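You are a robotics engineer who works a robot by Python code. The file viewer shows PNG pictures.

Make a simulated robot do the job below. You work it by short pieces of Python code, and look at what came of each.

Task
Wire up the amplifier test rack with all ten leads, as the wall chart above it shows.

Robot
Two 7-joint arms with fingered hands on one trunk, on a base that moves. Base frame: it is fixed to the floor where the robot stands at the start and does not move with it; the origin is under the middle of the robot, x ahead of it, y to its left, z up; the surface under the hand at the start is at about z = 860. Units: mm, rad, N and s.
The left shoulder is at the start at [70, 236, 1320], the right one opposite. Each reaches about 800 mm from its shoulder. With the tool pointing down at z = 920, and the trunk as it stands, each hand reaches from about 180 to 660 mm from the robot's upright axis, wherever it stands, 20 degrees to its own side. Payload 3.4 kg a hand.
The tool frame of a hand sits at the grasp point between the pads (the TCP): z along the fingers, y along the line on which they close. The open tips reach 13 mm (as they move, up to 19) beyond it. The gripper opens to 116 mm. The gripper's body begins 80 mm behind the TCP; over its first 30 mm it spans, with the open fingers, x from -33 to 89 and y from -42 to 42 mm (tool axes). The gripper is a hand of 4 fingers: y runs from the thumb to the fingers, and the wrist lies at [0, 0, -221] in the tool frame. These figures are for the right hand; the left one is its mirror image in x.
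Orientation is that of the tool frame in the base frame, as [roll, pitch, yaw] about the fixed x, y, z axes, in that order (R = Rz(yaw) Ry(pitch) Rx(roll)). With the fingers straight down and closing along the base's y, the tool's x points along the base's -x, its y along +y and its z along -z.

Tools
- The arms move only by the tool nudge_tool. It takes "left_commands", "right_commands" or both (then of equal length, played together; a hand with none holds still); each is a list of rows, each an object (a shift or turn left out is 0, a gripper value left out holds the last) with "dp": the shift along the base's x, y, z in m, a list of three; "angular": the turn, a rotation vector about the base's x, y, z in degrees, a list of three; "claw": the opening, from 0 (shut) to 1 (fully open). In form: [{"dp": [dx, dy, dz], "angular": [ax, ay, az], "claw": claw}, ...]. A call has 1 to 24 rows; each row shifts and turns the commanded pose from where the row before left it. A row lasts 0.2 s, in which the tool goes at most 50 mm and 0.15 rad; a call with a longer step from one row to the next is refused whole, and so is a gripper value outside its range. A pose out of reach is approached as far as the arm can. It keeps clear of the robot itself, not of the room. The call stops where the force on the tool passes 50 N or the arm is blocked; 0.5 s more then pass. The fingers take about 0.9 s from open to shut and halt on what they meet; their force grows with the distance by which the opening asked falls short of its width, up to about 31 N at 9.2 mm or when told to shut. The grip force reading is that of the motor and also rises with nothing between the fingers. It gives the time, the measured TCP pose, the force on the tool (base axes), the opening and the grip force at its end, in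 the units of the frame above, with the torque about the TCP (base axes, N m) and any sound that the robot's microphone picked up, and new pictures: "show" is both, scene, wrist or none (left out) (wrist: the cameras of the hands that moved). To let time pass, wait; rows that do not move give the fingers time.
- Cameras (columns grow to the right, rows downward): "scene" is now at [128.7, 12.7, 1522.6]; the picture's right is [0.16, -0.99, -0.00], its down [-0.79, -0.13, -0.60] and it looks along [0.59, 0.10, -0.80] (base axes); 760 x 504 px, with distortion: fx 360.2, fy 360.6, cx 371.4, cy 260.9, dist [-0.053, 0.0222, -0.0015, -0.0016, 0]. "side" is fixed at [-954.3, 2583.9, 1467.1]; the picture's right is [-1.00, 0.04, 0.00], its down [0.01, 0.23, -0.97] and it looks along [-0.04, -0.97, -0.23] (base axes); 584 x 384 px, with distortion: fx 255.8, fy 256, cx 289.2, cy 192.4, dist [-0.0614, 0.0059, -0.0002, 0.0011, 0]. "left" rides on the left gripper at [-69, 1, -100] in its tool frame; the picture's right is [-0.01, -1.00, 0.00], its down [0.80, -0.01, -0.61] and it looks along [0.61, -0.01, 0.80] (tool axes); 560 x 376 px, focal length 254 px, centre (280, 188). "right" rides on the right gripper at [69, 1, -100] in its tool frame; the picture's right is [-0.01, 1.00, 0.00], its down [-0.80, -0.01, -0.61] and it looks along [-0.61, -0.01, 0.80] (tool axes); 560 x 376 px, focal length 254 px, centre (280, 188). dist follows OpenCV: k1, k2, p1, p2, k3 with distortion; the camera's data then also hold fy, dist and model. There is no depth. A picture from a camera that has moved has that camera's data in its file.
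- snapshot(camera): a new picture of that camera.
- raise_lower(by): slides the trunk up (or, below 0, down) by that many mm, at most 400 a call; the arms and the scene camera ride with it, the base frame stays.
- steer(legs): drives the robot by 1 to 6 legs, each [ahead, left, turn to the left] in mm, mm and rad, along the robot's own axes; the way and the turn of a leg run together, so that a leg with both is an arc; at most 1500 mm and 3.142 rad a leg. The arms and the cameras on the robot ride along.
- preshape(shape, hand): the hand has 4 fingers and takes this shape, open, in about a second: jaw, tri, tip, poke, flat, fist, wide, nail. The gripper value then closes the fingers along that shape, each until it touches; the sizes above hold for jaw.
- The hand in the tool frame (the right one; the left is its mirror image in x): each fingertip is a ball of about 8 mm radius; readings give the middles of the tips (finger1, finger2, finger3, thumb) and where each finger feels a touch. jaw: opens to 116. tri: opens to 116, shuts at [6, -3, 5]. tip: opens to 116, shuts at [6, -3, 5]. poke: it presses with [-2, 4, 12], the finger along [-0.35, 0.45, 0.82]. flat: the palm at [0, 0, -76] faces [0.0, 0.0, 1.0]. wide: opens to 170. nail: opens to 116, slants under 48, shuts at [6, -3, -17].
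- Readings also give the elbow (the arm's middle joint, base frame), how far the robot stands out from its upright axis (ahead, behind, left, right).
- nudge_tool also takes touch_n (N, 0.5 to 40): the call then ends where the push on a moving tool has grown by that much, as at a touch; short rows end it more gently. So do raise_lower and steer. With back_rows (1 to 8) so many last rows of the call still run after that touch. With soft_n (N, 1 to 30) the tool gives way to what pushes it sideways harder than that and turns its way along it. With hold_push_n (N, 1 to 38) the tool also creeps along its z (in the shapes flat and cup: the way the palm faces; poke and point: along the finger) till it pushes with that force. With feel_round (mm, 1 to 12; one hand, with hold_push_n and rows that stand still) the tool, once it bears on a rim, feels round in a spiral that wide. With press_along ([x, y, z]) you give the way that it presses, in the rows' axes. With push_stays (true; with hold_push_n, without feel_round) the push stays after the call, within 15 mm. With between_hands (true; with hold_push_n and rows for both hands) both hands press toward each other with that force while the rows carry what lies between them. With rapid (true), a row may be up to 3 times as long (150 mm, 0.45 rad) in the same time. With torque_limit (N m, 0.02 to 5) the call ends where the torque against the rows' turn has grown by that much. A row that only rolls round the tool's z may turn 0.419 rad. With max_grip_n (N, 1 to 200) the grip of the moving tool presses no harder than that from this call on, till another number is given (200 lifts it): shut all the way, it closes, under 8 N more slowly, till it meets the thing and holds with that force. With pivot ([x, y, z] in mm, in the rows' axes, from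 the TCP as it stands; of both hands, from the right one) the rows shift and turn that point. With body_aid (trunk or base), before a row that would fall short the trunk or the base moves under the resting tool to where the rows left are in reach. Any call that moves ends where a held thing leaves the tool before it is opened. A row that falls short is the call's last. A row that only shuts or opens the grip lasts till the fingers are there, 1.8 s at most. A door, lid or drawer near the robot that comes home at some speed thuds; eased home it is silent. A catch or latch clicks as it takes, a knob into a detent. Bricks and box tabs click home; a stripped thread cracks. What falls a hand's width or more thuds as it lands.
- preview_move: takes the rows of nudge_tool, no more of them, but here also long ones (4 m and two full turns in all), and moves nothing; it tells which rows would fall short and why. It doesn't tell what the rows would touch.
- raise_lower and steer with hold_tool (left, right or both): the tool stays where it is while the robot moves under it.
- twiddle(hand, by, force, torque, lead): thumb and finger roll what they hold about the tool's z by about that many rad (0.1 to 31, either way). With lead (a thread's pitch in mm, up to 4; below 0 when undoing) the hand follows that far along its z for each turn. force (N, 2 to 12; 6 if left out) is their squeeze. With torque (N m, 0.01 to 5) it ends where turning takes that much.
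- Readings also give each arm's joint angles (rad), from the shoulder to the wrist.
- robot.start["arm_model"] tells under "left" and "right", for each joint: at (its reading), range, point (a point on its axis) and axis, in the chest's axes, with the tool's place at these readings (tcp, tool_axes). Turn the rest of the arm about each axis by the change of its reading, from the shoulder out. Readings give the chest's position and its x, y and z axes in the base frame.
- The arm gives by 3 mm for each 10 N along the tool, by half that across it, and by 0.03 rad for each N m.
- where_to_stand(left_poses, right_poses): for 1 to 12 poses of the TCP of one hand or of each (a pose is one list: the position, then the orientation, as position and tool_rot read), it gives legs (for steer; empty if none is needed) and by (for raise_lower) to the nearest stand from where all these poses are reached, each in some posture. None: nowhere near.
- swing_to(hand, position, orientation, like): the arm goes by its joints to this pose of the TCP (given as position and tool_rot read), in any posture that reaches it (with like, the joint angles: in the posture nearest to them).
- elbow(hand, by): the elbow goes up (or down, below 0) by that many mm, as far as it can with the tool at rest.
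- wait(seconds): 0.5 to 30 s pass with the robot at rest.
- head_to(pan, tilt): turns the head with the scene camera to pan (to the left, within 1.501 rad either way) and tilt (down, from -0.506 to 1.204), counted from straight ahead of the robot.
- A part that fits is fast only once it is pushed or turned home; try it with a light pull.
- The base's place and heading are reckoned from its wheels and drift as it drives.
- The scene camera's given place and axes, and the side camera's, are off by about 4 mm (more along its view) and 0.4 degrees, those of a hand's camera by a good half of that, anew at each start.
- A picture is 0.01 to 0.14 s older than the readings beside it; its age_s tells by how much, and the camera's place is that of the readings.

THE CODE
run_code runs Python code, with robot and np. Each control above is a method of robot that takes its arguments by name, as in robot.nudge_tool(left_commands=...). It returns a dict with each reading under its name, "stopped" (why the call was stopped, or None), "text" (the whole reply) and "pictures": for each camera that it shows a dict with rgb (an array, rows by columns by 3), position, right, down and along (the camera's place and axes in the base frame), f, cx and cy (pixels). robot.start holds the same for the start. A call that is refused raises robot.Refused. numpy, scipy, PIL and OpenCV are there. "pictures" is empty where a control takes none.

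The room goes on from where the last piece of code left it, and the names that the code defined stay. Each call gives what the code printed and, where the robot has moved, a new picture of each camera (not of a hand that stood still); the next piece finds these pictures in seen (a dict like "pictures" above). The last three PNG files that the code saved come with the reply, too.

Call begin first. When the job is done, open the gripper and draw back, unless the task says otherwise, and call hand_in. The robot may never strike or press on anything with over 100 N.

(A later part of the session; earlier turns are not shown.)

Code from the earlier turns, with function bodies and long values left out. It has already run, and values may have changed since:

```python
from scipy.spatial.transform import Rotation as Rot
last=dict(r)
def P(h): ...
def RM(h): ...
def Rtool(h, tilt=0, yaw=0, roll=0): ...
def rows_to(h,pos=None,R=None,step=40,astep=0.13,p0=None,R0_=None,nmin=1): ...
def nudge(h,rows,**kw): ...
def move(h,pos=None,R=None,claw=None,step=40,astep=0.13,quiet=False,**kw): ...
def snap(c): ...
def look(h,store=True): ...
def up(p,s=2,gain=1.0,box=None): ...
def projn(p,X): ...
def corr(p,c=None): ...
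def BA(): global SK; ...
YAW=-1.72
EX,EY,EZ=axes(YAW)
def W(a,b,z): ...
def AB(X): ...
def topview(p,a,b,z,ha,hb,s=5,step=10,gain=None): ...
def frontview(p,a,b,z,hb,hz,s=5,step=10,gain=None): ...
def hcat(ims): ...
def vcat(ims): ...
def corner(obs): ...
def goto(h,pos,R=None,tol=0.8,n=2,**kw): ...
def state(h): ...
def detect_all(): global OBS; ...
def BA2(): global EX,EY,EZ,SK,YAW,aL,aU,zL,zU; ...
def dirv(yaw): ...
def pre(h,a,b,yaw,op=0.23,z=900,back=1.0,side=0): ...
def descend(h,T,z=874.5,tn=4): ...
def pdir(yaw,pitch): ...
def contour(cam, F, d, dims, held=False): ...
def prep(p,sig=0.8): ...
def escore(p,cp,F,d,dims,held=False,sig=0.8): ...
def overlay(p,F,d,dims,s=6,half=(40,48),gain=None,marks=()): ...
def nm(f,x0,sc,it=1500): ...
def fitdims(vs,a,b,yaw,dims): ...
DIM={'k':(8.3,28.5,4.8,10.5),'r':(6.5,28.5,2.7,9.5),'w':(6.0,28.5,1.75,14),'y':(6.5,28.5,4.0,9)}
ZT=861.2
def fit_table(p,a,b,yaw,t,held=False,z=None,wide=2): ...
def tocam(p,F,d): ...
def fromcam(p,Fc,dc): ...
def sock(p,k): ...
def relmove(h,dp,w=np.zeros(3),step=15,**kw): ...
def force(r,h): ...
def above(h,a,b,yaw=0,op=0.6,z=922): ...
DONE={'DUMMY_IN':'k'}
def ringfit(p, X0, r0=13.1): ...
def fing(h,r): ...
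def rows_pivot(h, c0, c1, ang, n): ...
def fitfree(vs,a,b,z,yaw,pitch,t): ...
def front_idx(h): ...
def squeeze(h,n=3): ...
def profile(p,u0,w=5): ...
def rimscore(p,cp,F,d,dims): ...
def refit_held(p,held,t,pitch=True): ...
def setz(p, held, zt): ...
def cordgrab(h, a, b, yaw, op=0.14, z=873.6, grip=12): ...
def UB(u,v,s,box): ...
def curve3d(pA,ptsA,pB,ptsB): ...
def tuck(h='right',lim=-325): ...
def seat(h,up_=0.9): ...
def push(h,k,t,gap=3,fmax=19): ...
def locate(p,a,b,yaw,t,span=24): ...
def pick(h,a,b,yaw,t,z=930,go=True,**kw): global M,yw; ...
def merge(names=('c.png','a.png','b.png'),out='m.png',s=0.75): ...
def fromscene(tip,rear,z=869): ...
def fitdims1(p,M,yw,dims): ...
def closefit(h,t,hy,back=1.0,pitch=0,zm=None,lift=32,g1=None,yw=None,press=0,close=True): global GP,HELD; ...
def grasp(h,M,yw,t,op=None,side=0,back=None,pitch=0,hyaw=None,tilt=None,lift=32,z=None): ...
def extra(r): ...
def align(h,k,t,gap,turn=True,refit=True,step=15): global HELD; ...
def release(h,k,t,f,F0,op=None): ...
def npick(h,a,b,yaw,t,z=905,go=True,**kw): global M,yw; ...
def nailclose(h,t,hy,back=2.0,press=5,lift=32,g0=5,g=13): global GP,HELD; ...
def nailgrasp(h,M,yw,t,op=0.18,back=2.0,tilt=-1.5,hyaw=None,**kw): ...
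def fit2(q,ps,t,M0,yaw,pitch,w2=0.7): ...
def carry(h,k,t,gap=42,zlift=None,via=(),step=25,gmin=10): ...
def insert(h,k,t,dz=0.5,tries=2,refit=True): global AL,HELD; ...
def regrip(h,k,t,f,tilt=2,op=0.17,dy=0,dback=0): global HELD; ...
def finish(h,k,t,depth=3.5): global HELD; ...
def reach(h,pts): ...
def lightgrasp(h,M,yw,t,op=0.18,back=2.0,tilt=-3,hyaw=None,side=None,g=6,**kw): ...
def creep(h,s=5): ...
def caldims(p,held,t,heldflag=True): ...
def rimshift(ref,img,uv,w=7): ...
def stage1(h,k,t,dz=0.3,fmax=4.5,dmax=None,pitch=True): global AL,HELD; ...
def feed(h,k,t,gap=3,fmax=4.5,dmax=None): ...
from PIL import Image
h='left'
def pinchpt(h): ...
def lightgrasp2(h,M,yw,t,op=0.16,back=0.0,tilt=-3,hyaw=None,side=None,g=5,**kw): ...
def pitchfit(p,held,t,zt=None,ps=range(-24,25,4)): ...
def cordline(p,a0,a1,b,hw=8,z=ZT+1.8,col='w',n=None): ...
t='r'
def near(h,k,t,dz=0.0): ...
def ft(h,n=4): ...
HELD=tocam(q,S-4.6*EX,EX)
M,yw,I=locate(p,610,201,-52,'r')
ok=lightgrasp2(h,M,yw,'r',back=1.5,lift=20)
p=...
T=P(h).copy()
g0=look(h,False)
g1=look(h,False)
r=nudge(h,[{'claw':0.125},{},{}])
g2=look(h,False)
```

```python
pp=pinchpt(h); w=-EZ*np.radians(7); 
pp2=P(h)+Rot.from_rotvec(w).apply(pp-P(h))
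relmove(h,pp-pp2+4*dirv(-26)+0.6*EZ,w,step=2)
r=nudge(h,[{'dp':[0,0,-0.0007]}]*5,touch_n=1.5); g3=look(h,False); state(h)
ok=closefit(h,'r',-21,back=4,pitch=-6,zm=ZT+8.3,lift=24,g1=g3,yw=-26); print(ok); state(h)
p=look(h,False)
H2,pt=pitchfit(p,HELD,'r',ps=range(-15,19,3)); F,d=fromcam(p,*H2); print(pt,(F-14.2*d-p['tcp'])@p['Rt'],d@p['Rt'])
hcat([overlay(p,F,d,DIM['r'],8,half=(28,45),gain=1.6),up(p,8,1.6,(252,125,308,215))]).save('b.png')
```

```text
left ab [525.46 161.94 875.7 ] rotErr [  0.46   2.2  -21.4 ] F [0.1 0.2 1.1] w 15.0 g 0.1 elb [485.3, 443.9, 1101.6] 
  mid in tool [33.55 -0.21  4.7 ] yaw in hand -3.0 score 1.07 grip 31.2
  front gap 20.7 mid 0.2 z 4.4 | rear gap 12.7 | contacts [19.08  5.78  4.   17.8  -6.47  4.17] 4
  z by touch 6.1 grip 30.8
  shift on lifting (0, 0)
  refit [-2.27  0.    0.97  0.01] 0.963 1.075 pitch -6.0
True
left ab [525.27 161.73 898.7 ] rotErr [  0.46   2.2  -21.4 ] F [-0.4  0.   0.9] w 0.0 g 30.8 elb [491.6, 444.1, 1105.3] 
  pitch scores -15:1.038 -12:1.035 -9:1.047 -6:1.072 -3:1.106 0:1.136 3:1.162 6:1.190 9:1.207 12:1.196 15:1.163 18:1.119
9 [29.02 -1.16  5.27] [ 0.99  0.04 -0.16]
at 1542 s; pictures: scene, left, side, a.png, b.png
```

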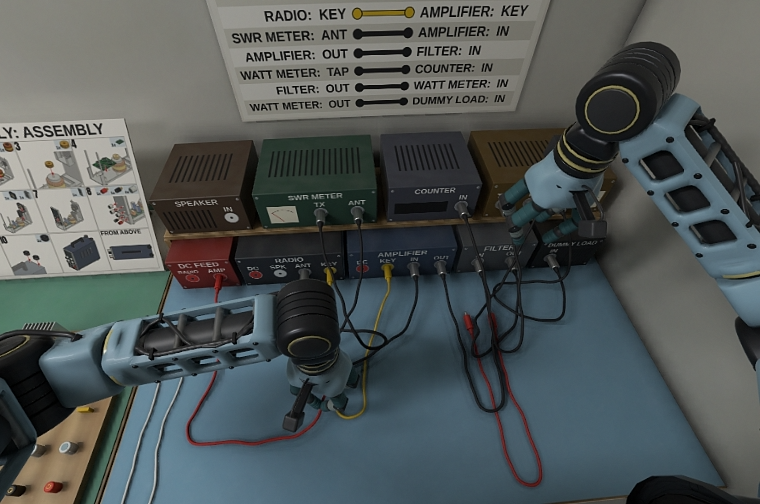

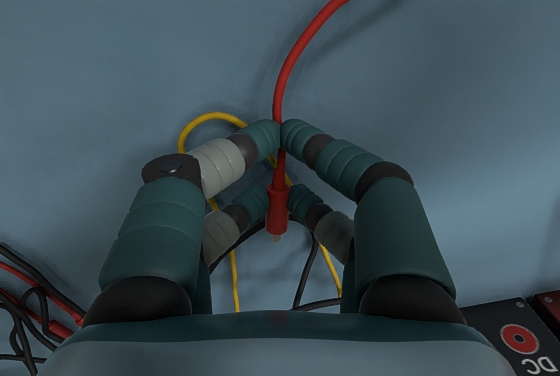

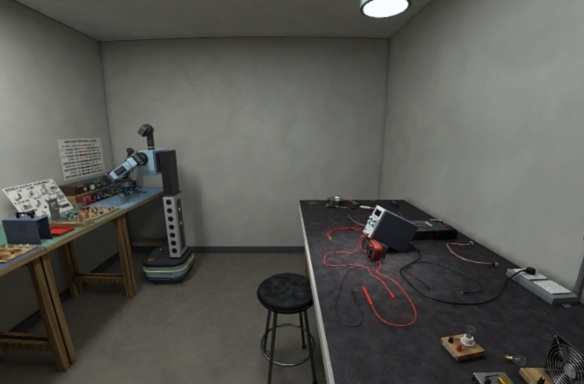

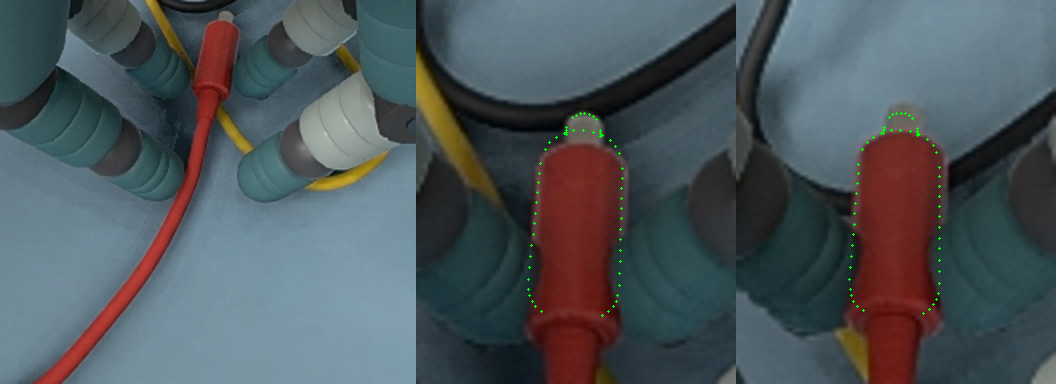

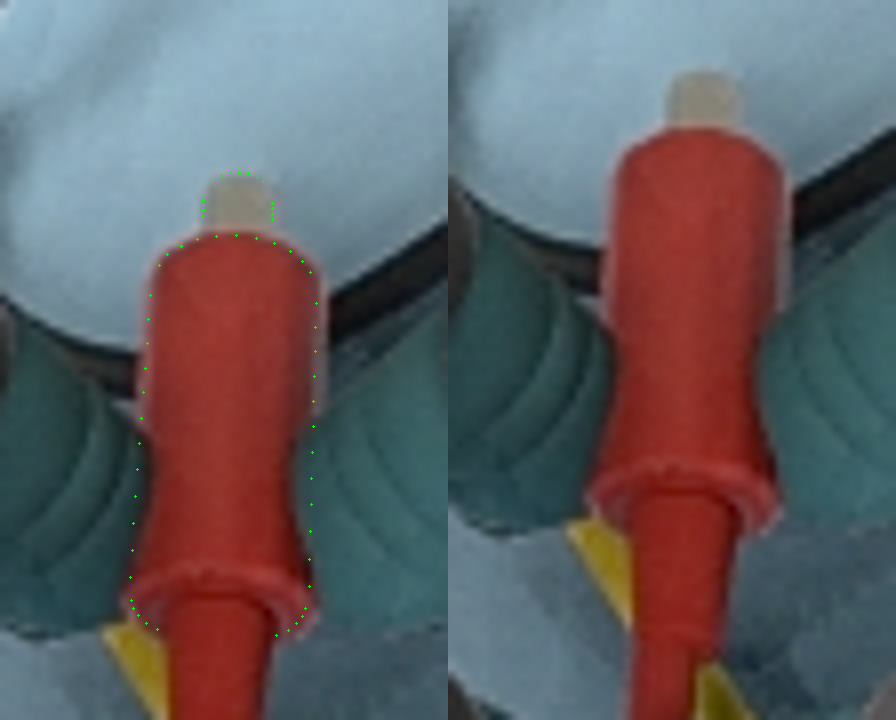

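```python
HELD=H2
move(h,W(560,200,940),Rtool(h,0,YAW),step=20,quiet=True)
move(h,W(590,215,985),None,step=20,quiet=True); state(h)
RR=Rtool('right',35,YAW+90)
rows=rows_to('right',W(625,45,1010),RR,40,0.13); print(len(rows))
r=robot.preview_move(right_commands=rows); print(r['text'])
```

```text
left ab [591.2 215.9 984.9] rotErr [-0.04 -0.23 -0.15] F [ 0.8  0.3 -1. ] w 0.0 g 31.0 elb [492.4, 480.7, 1146.7] 
13
every row is in reach
right fingertips at the last pose, as now bent (base frame): [[604.0, 16.0, 997.0], [605.0, 48.0, 1018.0], [649.0, 46.0, 1018.0], [648.0, 15.0, 997.0]]
at 1545 s; pictures: scene, left, side
```

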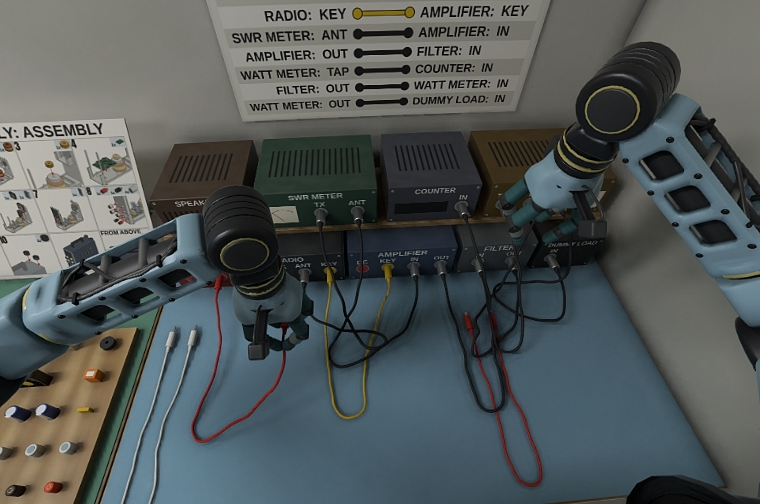

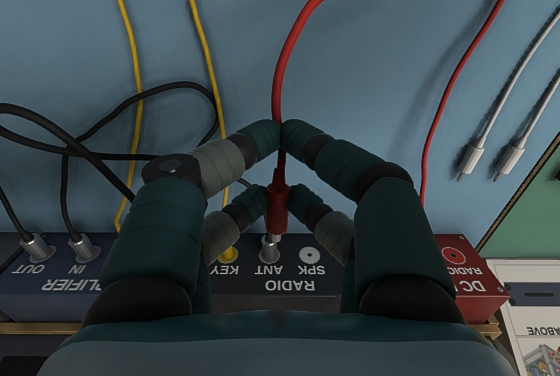

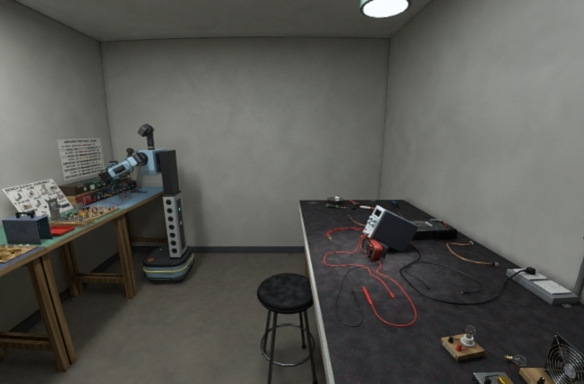

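```python
RPARK=(P('right').copy(),RM('right').copy())
def rmove(pos,R,claw=None,n=3):
    rows=rows_to('right',pos,R,40,0.13)
    if claw is not None: rows[0]['claw']=claw
    for i in range(0,len(rows),n):
        r=nudge('right',rows[i:i+n])
        if r['stopped']: print('STOP');break
        if last['right_elbow'][1]<-350: tuck(lim=-345)
        if last['right_elbow'][1]<-368: print('ELBOW');break
    state('right')
rmove(W(640,10,1060),Rtool('right',10,YAW+10),claw=0.6)
rmove(W(628,70,1010),Rtool('right',35,YAW+90))
pr=look('right',False); q=look(h,False); F,d=fromcam(q,*HELD)
print(AB(np.array(pr['position'])),projn(corr(pr),F))
overlay(pr,F,d,DIM['r'],8,half=(60,45)).save('a.png')
```

```text
right ab [ 637.11   12.46 1060.2 ] rotErr [ 0.53 -9.85  9.94] F [-0.8  0.1  0.1] w 68.6 g 0.1 elb [497.9, -290.3, 1197.1] 
right ab [ 630.94   69.   1009.3 ] rotErr [ 26.87 -28.49  86.99] F [-0.4 -0.8  0.5] w 68.6 g 0.0 elb [453.3, -326.4, 1164.8] 
[ 629.23  -46.   1050.7 ] [276.69 194.84]
at 1554 s; pictures: scene, right, side, a.png
```

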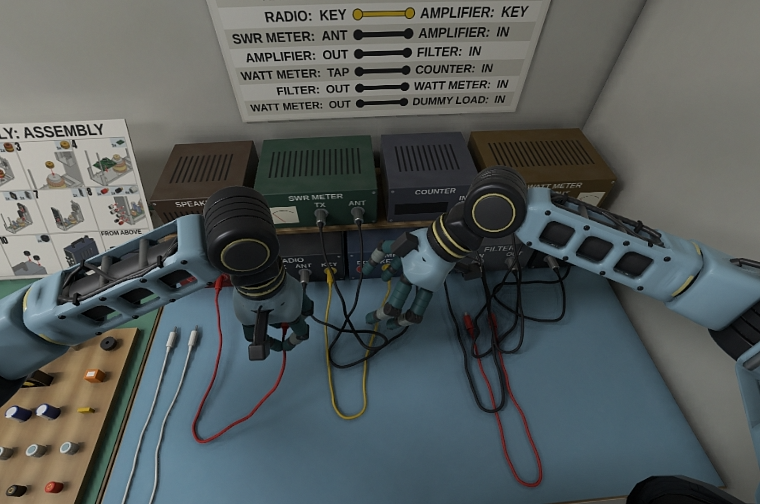

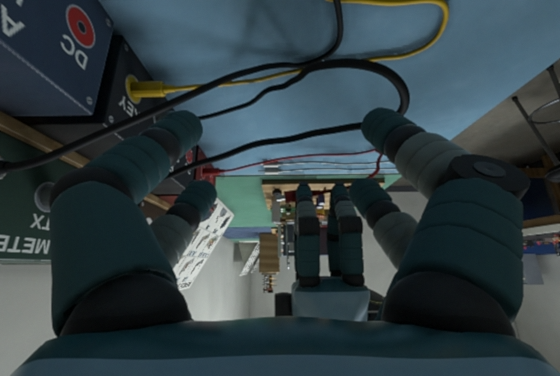

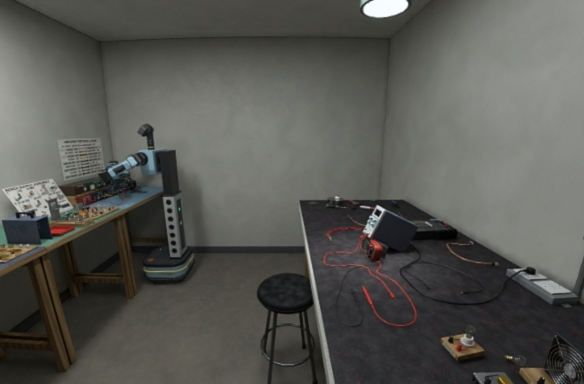

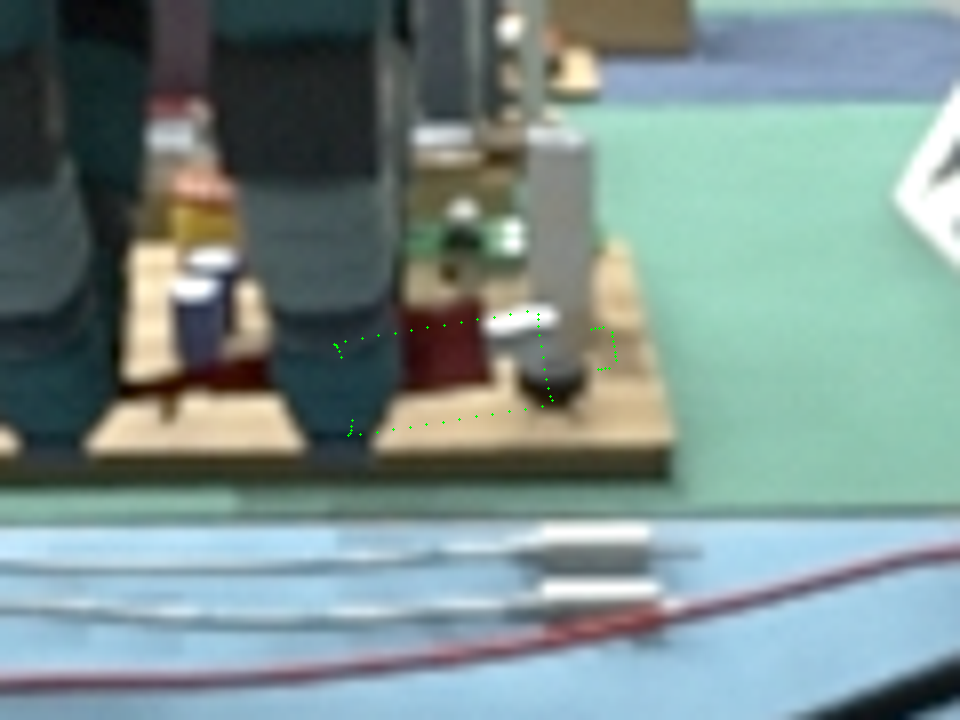

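```python
for zt in (-1,0.5,2,3.5):
    H3,pt=pitchfit(q,HELD,'r',zt=zt,ps=range(0,16,3)); F,d=fromcam(q,*H3); print(zt,pt,(F-14.2*d-q['tcp'])@q['Rt'])
H3,pt=pitchfit(q,HELD,'r',zt=2.0,ps=[8]); F,d=fromcam(q,*H3); print((F+9.05*d-q['tcp'])@q['Rt'])
hcat([overlay(q,F,d,DIM['r'],8,half=(28,45),gain=1.6),overlay(pr,F,d,DIM['r'],8,half=(50,45))]).save('a.png')
HELD=H3
rmove(W(640,-20,1060),Rtool('right',10,YAW+10))
rmove(W(660,-150,1090),Rtool('right',10,YAW),claw=0.25)
```

```text
pitch scores 0:1.185 3:1.258 6:1.237 9:1.172 12:1.081 15:1.005
-1 3 [22.3  -1.06 -1.  ]
  pitch scores 0:1.139 3:1.251 6:1.270 9:1.238 12:1.157 15:1.092
0.5 6 [23.51 -1.02  0.5 ]
  pitch scores 0:1.094 3:1.219 6:1.282 9:1.270 12:1.218 15:1.155
2 6 [24.83 -0.93  2.  ]
  pitch scores 0:1.064 3:1.171 6:1.264 9:1.285 12:1.266 15:1.206
3.5 9 [25.78 -0.9   3.5 ]
  pitch scores 8:1.276
[47.46 -0.03 -1.24]
right ab [ 639.63  -18.88 1058.9 ] rotErr [ 0.83 -9.61 10.08] F [-0.4  0.  -0.4] w 68.6 g 0.0 elb [481.3, -311.6, 1204.1] 
  >> right hand out of reach, approached as far as the arm can: row 1
  >> right hand out of reach, approached as far as the arm can: row 1
right ab [ 659.17 -149.06 1091.8 ] rotErr [-0.47 -9.96  0.26] F [0.2 0.7 0.9] w 29.2 g 0.1 elb [424.2, -347.5, 1156.4]
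at 1564 s; pictures: scene, right, side, a.png
```

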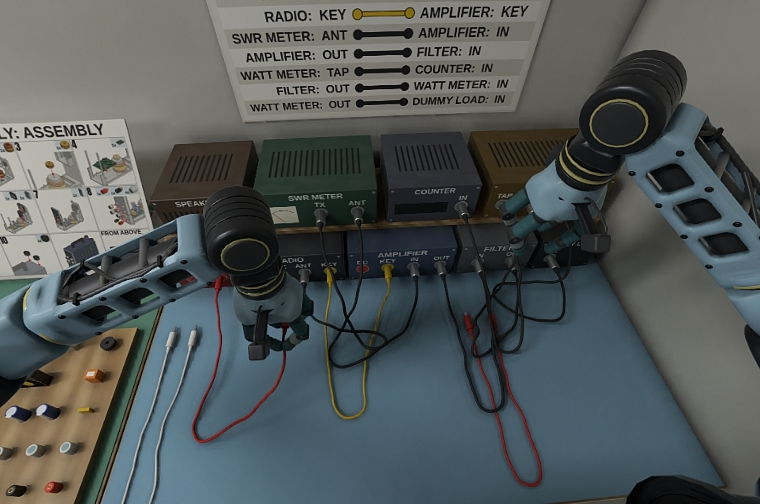

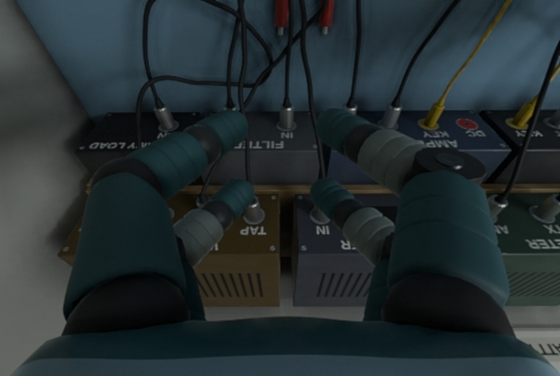

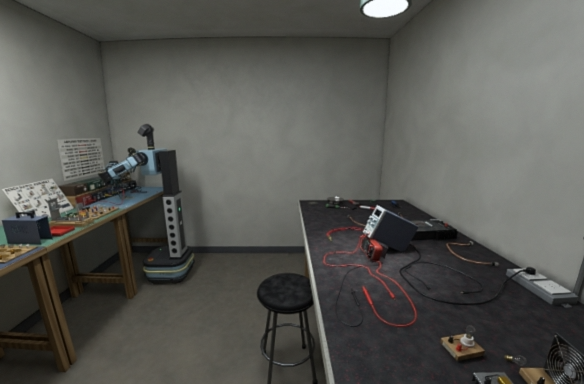

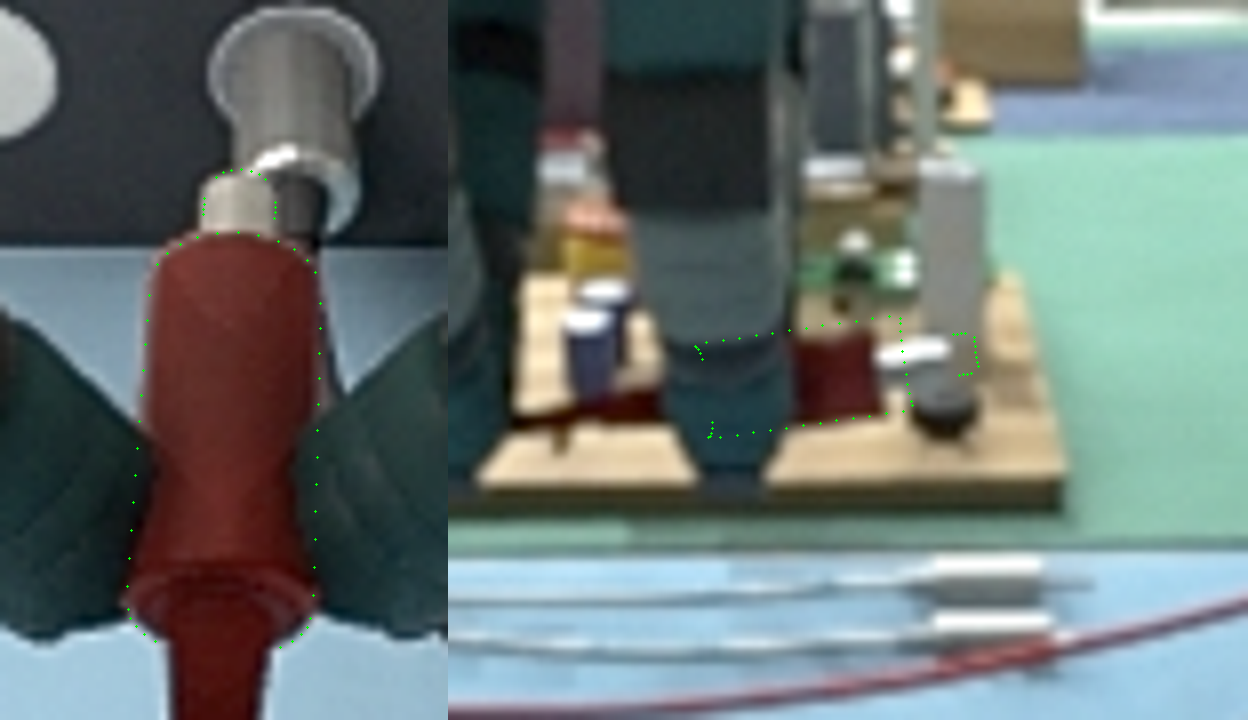

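```python
ps=snap('scene')
from PIL import ImageDraw
def gridcrop(p,box,s,step=10,gain=1.5):
    im=np.clip(p['rgb'].astype(float)*gain,0,255).astype(np.uint8)
    I=Image.fromarray(im).crop(box).resize(((box[2]-box[0])*s,(box[3]-box[1])*s),Image.BICUBIC);dr=ImageDraw.Draw(I)
    for x in range((box[0]//step+1)*step,box[2],step): dr.line([((x-box[0]+.5)*s,0),((x-box[0]+.5)*s,6)],fill='yellow'); dr.text(((x-box[0])*s-6,8),str(x),fill='yellow')
    for y in range((box[1]//step+1)*step,box[3],step): dr.line([(0,(y-box[1]+.5)*s),(6,(y-box[1]+.5)*s)],fill='yellow'); dr.text((8,(y-box[1])*s-4),str(y),fill='yellow')
    return I
gridcrop(ps,(290,195,440,385),5).save('a.png'); gridcrop(pr,(0,0,460,240),3,20,2.0).save('b.png')
```

```text
at 1564 s; pictures: a.png, b.png
```

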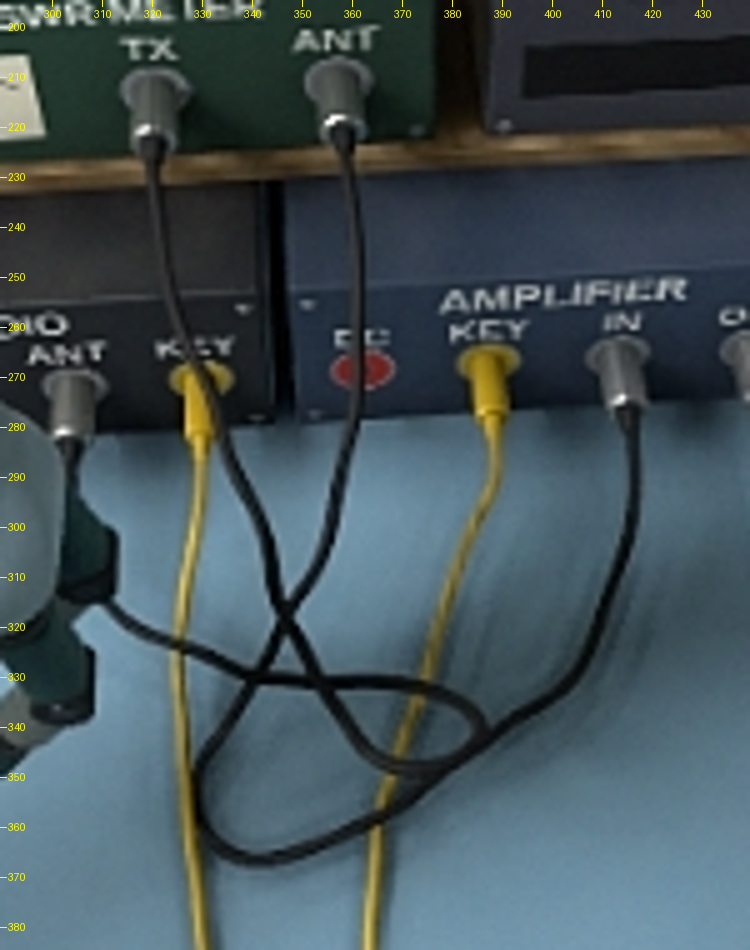

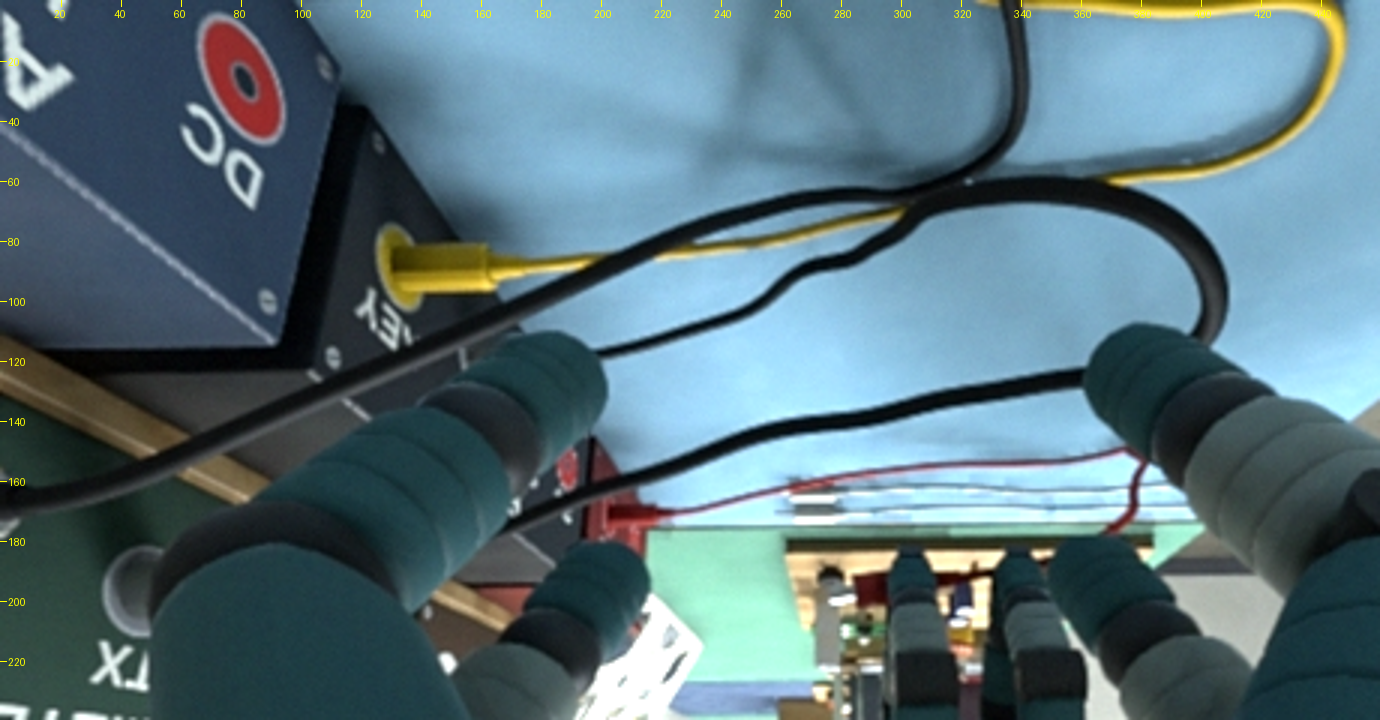

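```python
print('ANT'); curve3d(pr,[(10,165),(50,156),(100,134),(150,110),(200,88),(250,68),(290,64)],ps,[(358.5,224),(360.5,240),(361.5,260),(361,280),(357.5,295),(354,307),(347,317),(341,329),(335,339),(329,351)])
print('TX'); curve3d(pr,[(175,172),(220,156),(260,143),(300,136),(350,126),(403,108),(400,85),(380,68),(340,62)],ps,[(320,226),(321.5,245),(326,261),(333,279),(341,297),(344,311),(350,323),(356,335),(363,345),(372,348),(384,344),(386,339),(377,333),(360,331),(340,330)])
```

```text
ANT
[[789.0, 96.0, 994.0]]
[[766.0, 95.0, 990.0]]
[[739.0, 95.0, 975.0]]
[[711.0, 97.0, 958.0]]
[[684.0, 105.0, 935.0]]
[[654.0, 132.0, 894.0]]
[[619.0, 160.0, 864.0]]
TX
[[716.0, 153.0, 979.0]]
[[676.0, 138.0, 971.0]]
[[644.0, 130.0, 965.0]]
[[615.0, 121.0, 965.0]]
[[583.0, 107.0, 965.0], [589.0, 87.0, 977.0]]
[[568.0, 68.0, 979.0]]
[]
[]
[[589.0, 95.0, 924.0], [596.0, 70.0, 948.0]]
at 1564 s; pictures: none, as the robot has not moved
```

```python
Rf=Rtool(h,-8,YAW)
for pt in [(675,60,1020),(675,70,1020),(685,60,905),(685,70,905),(705,80,903),(730,92,903)]:
    print(pt,robot.preview_move(left_commands=rows_to(h,W(*pt),Rf,step=200,astep=1))['text'].split('\n')[0][:200])
```

```text
(675, 60, 1020) every row is in reach
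(675, 70, 1020) every row is in reach
(685, 60, 905) every row is in reach
(685, 70, 905) every row is in reach
(705, 80, 903) every row is in reach
(730, 92, 903) every row is in reach
at 1564 s; pictures: scene, side
```

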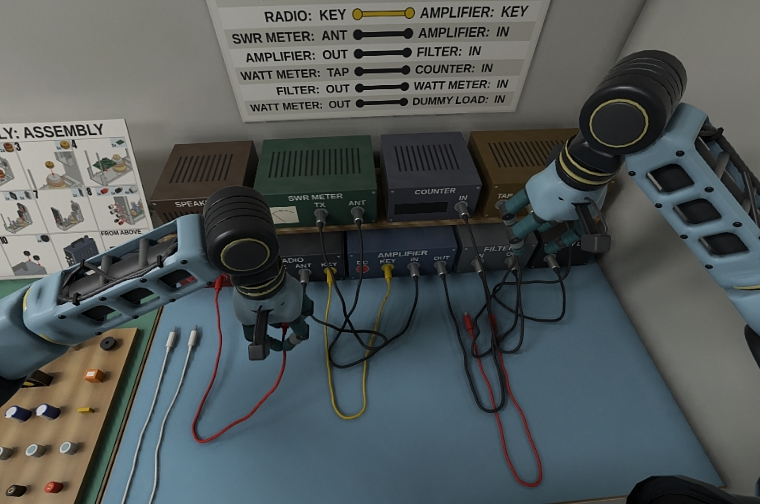

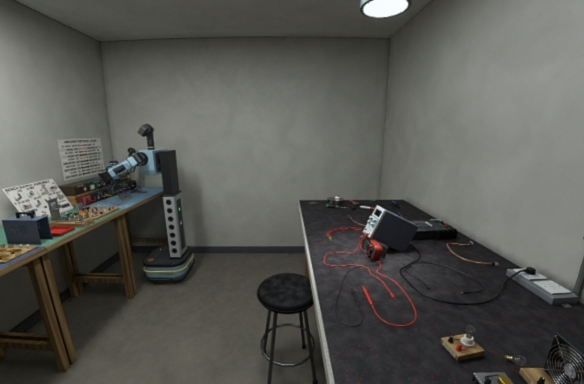

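```python
k='AMP_DC'
def path(h,pts,R=None,step=20,fl=3.0):
    for pt in pts:
        r=move(h,W(*pt),R,step=step,quiet=True); Fo=np.linalg.norm(last[h+'_wrist_force'])
        if r['stopped'] or Fo>fl: state(h); print('PATH STOP',pt); return False
    state(h); return True
ok=path(h,[(610,215,1025),(640,130,1025),(660,62,1020),(682,62,1005)],Rf)
ok=ok and path(h,[(684,62,960),(686,64,925)],Rf,step=12)
q=look(h,False); overlay(q,*fromcam(q,*HELD),DIM['r'],5,half=(70,70),gain=1.8).save('a.png')
```

```text
left ab [ 682.16   62.21 1003.4 ] rotErr [ 0.45  8.01 -0.16] F [0.3 0.  0.2] w 0.0 g 31.0 elb [552.9, 303.1, 1203.9] 
left ab [687.08  65.25 924.  ] rotErr [0.13 7.79 0.15] F [ 0.3 -0.5  0.2] w 0.0 g 31.3 elb [542.2, 294.2, 1173.9]
at 1573 s; pictures: scene, left, side, a.png
```

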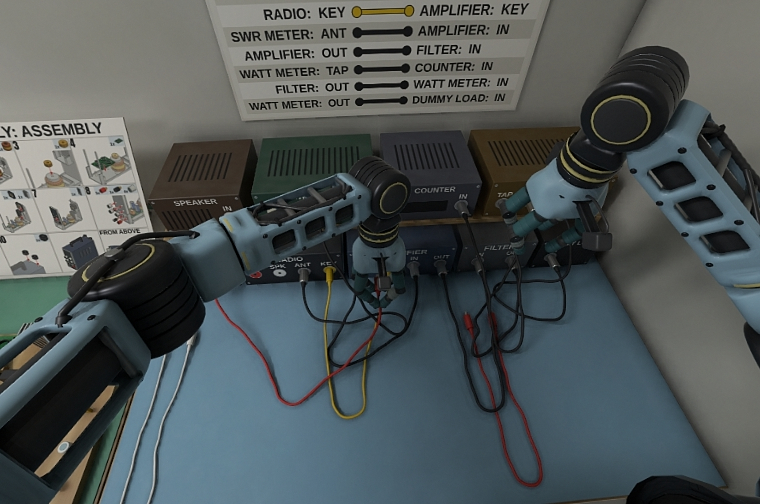

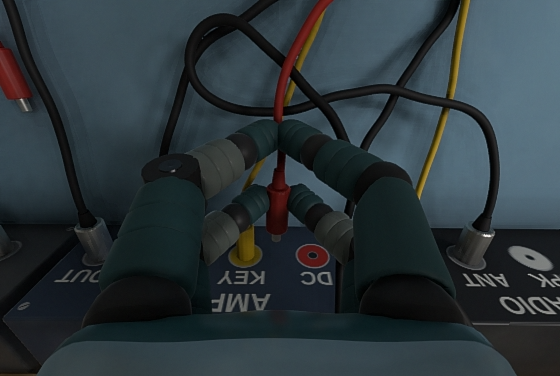

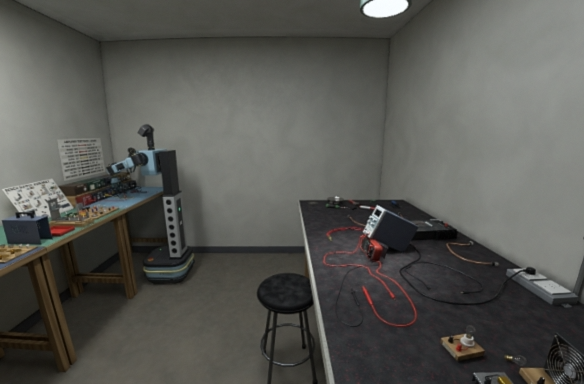

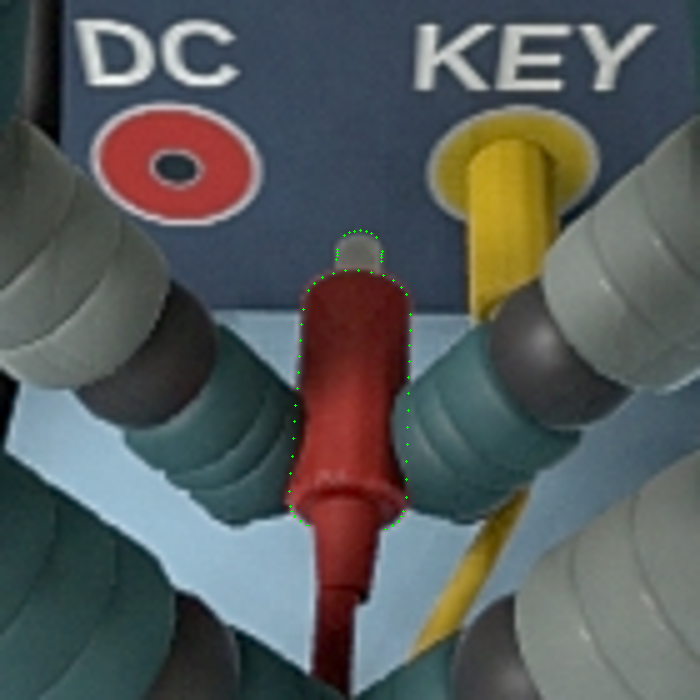

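```python
ok=path(h,[(690,90,915)],Rf,step=10)
a1=align(h,k,t,22,refit=False); a2=align(h,k,t,14,refit=False)
I0=near(h,k,t)
out=feed(h,k,t,3,7,5.0); F1,T1,r=ft(h,2); print(F1,T1)
q1=look(h,False)
hcat([I0,out[-1],up(q1,10,2.2,(255,115,305,175))]).save('b.png'); state(h)
```

```text
left ab [688.4  88.3 914.1] rotErr [-0.02  7.68 -0.3 ] F [ 0.  -0.4 -0.1] w 0.0 g 30.4 elb [545.2, 315.5, 1165.8] 
  align [-29.8  -4.1  11.9] [-1.7  1.7]  [0.3 2.6]
  align [-21.9   0.4   0.3] [0.3 0.5]  [-0.2  0.1]
  align [-13.9   1.    0.6] [-0.   0.3]  [0. 0.]
  near [-2.17 -0.16  0.1 ]
  feed force -1.9:0.2(-0,0) -0.6:-0.0(-0,0) 0.8:-0.3(0,-0) 1.3:1.0(1,-0) 2.2:1.8(1,0) 2.6:3.4(1,0) 3.0:5.3(1,-0) 3.9:5.9(0,0) 4.3:7.8(1,-1)[0,-1]
  tip-socket [ 4.64 -0.82 -0.36]
[-8.77  1.3  -0.62] [-0.01 -0.05  0.1 ]
left ab [724.79  88.97 902.8 ] rotErr [-0.02  8.25  2.43] F [-9.4  1.6 -0.5] w 0.0 g 30.5 elb [537.5, 278.8, 1174.0]
at 1590 s; pictures: scene, left, side, b.png
```

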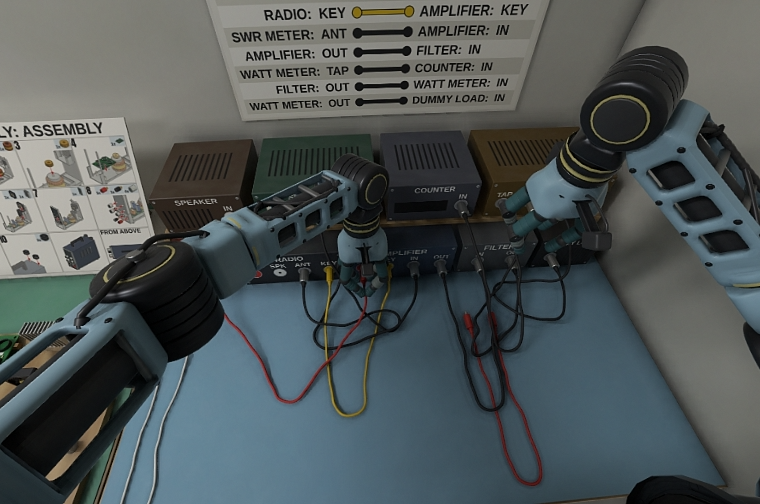

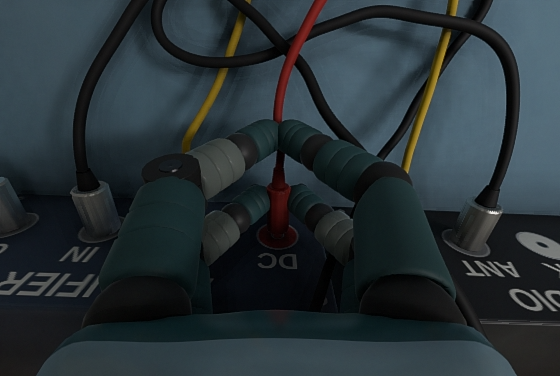

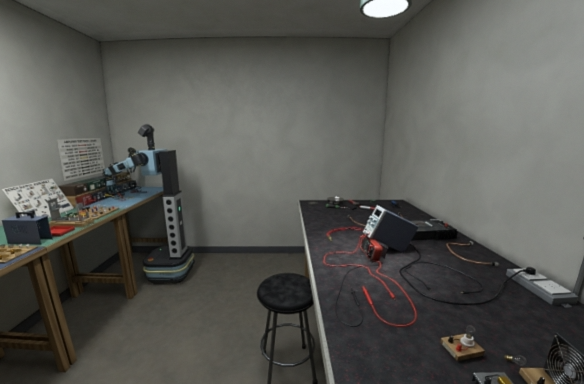

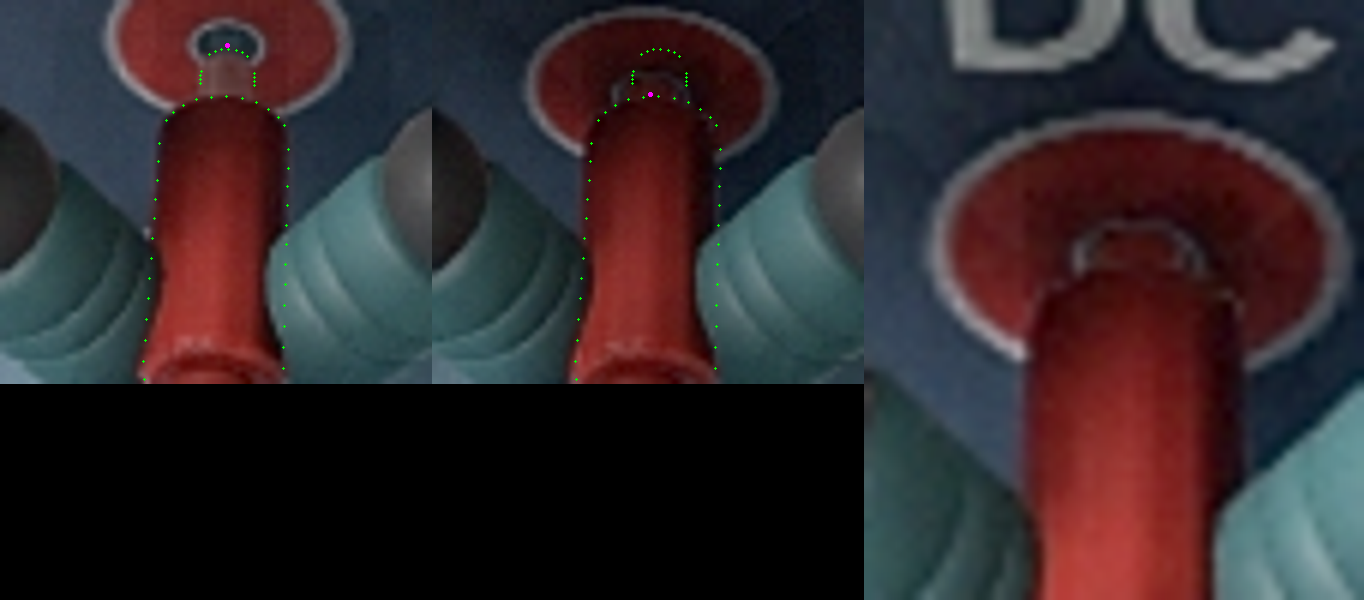

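```python
def home(h,k,t,n=8,fmax=20):
    snapd=False;lf=0
    for i in range(n):
        r=nudge(h,[{'dp':(EX*0.0014).tolist()},{},{}]);Fm=force(r,h)
        if 'heard' in r['text'] and ('snap' in r['text'] or 'click' in r['text']): snapd=True
        print('  ',np.round(AB(P(h)),1),np.round(Fm,1),np.round(r[h+'_torque'],2))
        if r['stopped'] or -Fm[0]>fmax or (snapd and -Fm[0]>12.5 and -Fm[0]>lf+1.5): break
        lf=-Fm[0]
    return snapd,-Fm[0]
def pulltest(h,f):
    r=nudge(h,[{'dp':(-EX*(f/2.3)/2000).tolist()}]*2+[{},{}]);log=[force(r,h)[0]];a0=P(h)@EX
    for i in range(5):
        if log[-1]>1.8: break
        r=nudge(h,[{'dp':(-EX*0.0009).tolist()},{},{}]);log.append(force(r,h)[0])
    print('  pull test',np.round(log,1),'moved',round(P(h)@EX-a0,1))
    r=nudge(h,[{'dp':(EX*(log[-1]+4)/2.3/2000).tolist()}]*2+[{},{}]); return log[-1]>1.8
relmove(h,0.6*EY)
sn,f=home(h,k,t); q1=look(h,False)
if sn:
    ok=pulltest(h,f); r=nudge(h,[{'claw':0.17},{},{}]); q2=look(h,False); print(force(r,h)); DONE[k]=t
    hcat([up(x,6,2.2,(235,110,325,215)) for x in(q1,q2)]).save('b.png')
```

```text
[723.3  89.4 903.6] [-9.9  0.5 -1.1] [-0.02 -0.08  0.09]
   [726.   90.2 902.8] [-12.6   1.1  -1.1] [ 0.   -0.08  0.08]
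   [726.5  90.5 902.5] [-14.1   0.6  -1.2] [-0.02 -0.09  0.05]
   [727.8  89.6 902.1] [-14.4   0.1  -2.1] [ 0.02 -0.25  0.05]
  >> heard: snap
   [728.6  89.9 902. ] [-15.6   0.3  -2.4] [ 0.01 -0.29  0.09]
   [729.9  89.9 902. ] [-17.    0.4  -2.4] [ 0.01 -0.35  0.06]
   [730.2  89.9 902. ] [-20.9   0.7  -2.4] [-0.01 -0.34  0.09]
  pull test [-2.7  2.1] moved -0.1
[-2.57 -0.18 -0.73]
at 1602 s; pictures: scene, left, side, b.png
```

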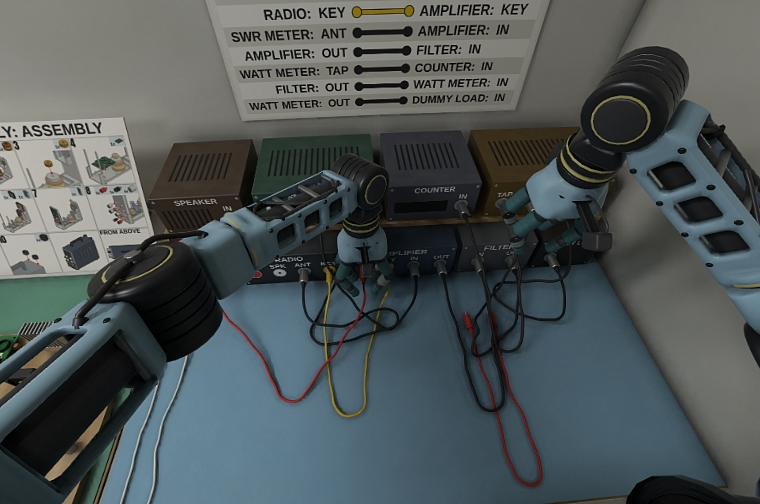

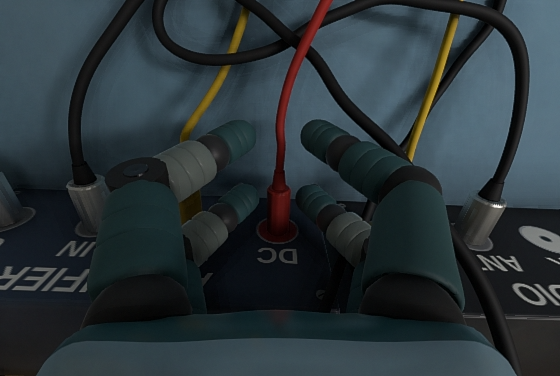

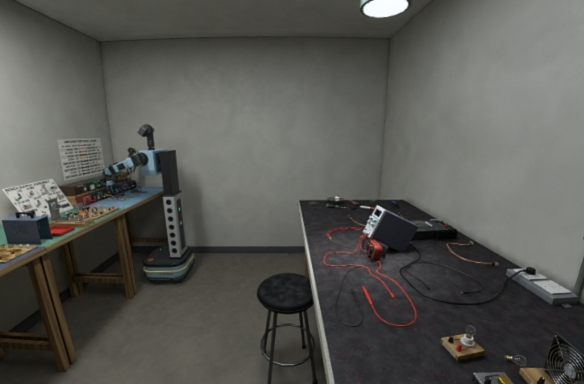

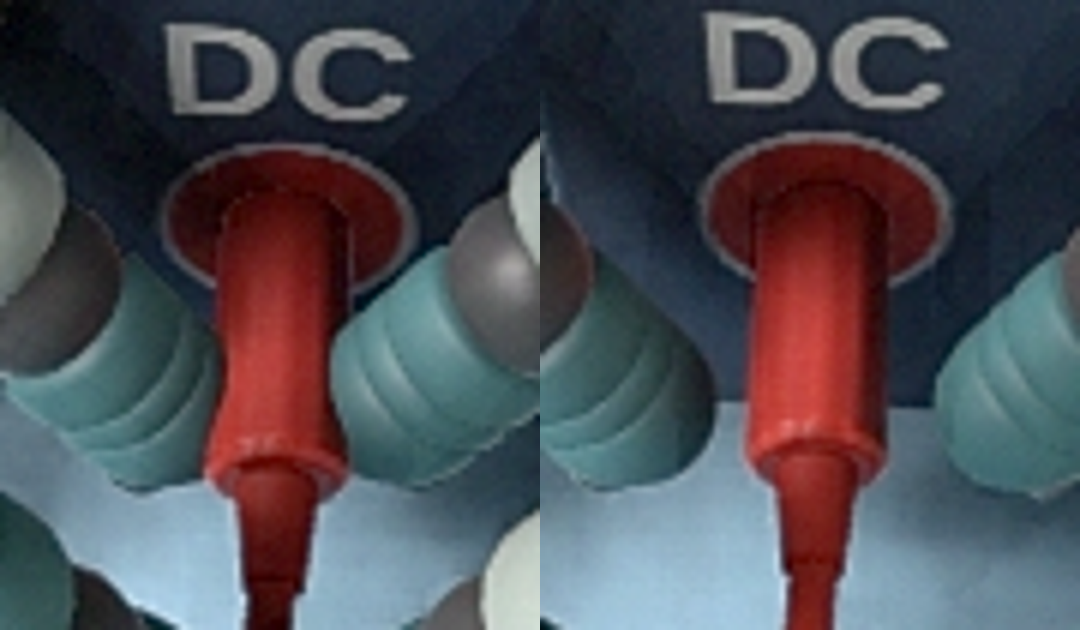

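```python
ok=path(h,[(720,90,903),(712,90,930),(690,72,945),(682,62,1020),(640,130,1030),(620,300,1000)],None,step=14,fl=3.0)
ps=snap('scene'); gridcrop(ps,(150,190,450,440),4,20,1.3).save('a.png')
```

```text
left ab [ 621.7   301.43 1000.  ] rotErr [0.23 8.08 2.25] F [ 0.7  0.1 -0.1] w 19.9 g 0.1 elb [475.7, 527.4, 1200.0]
at 1612 s; pictures: scene, left, side, a.png
```

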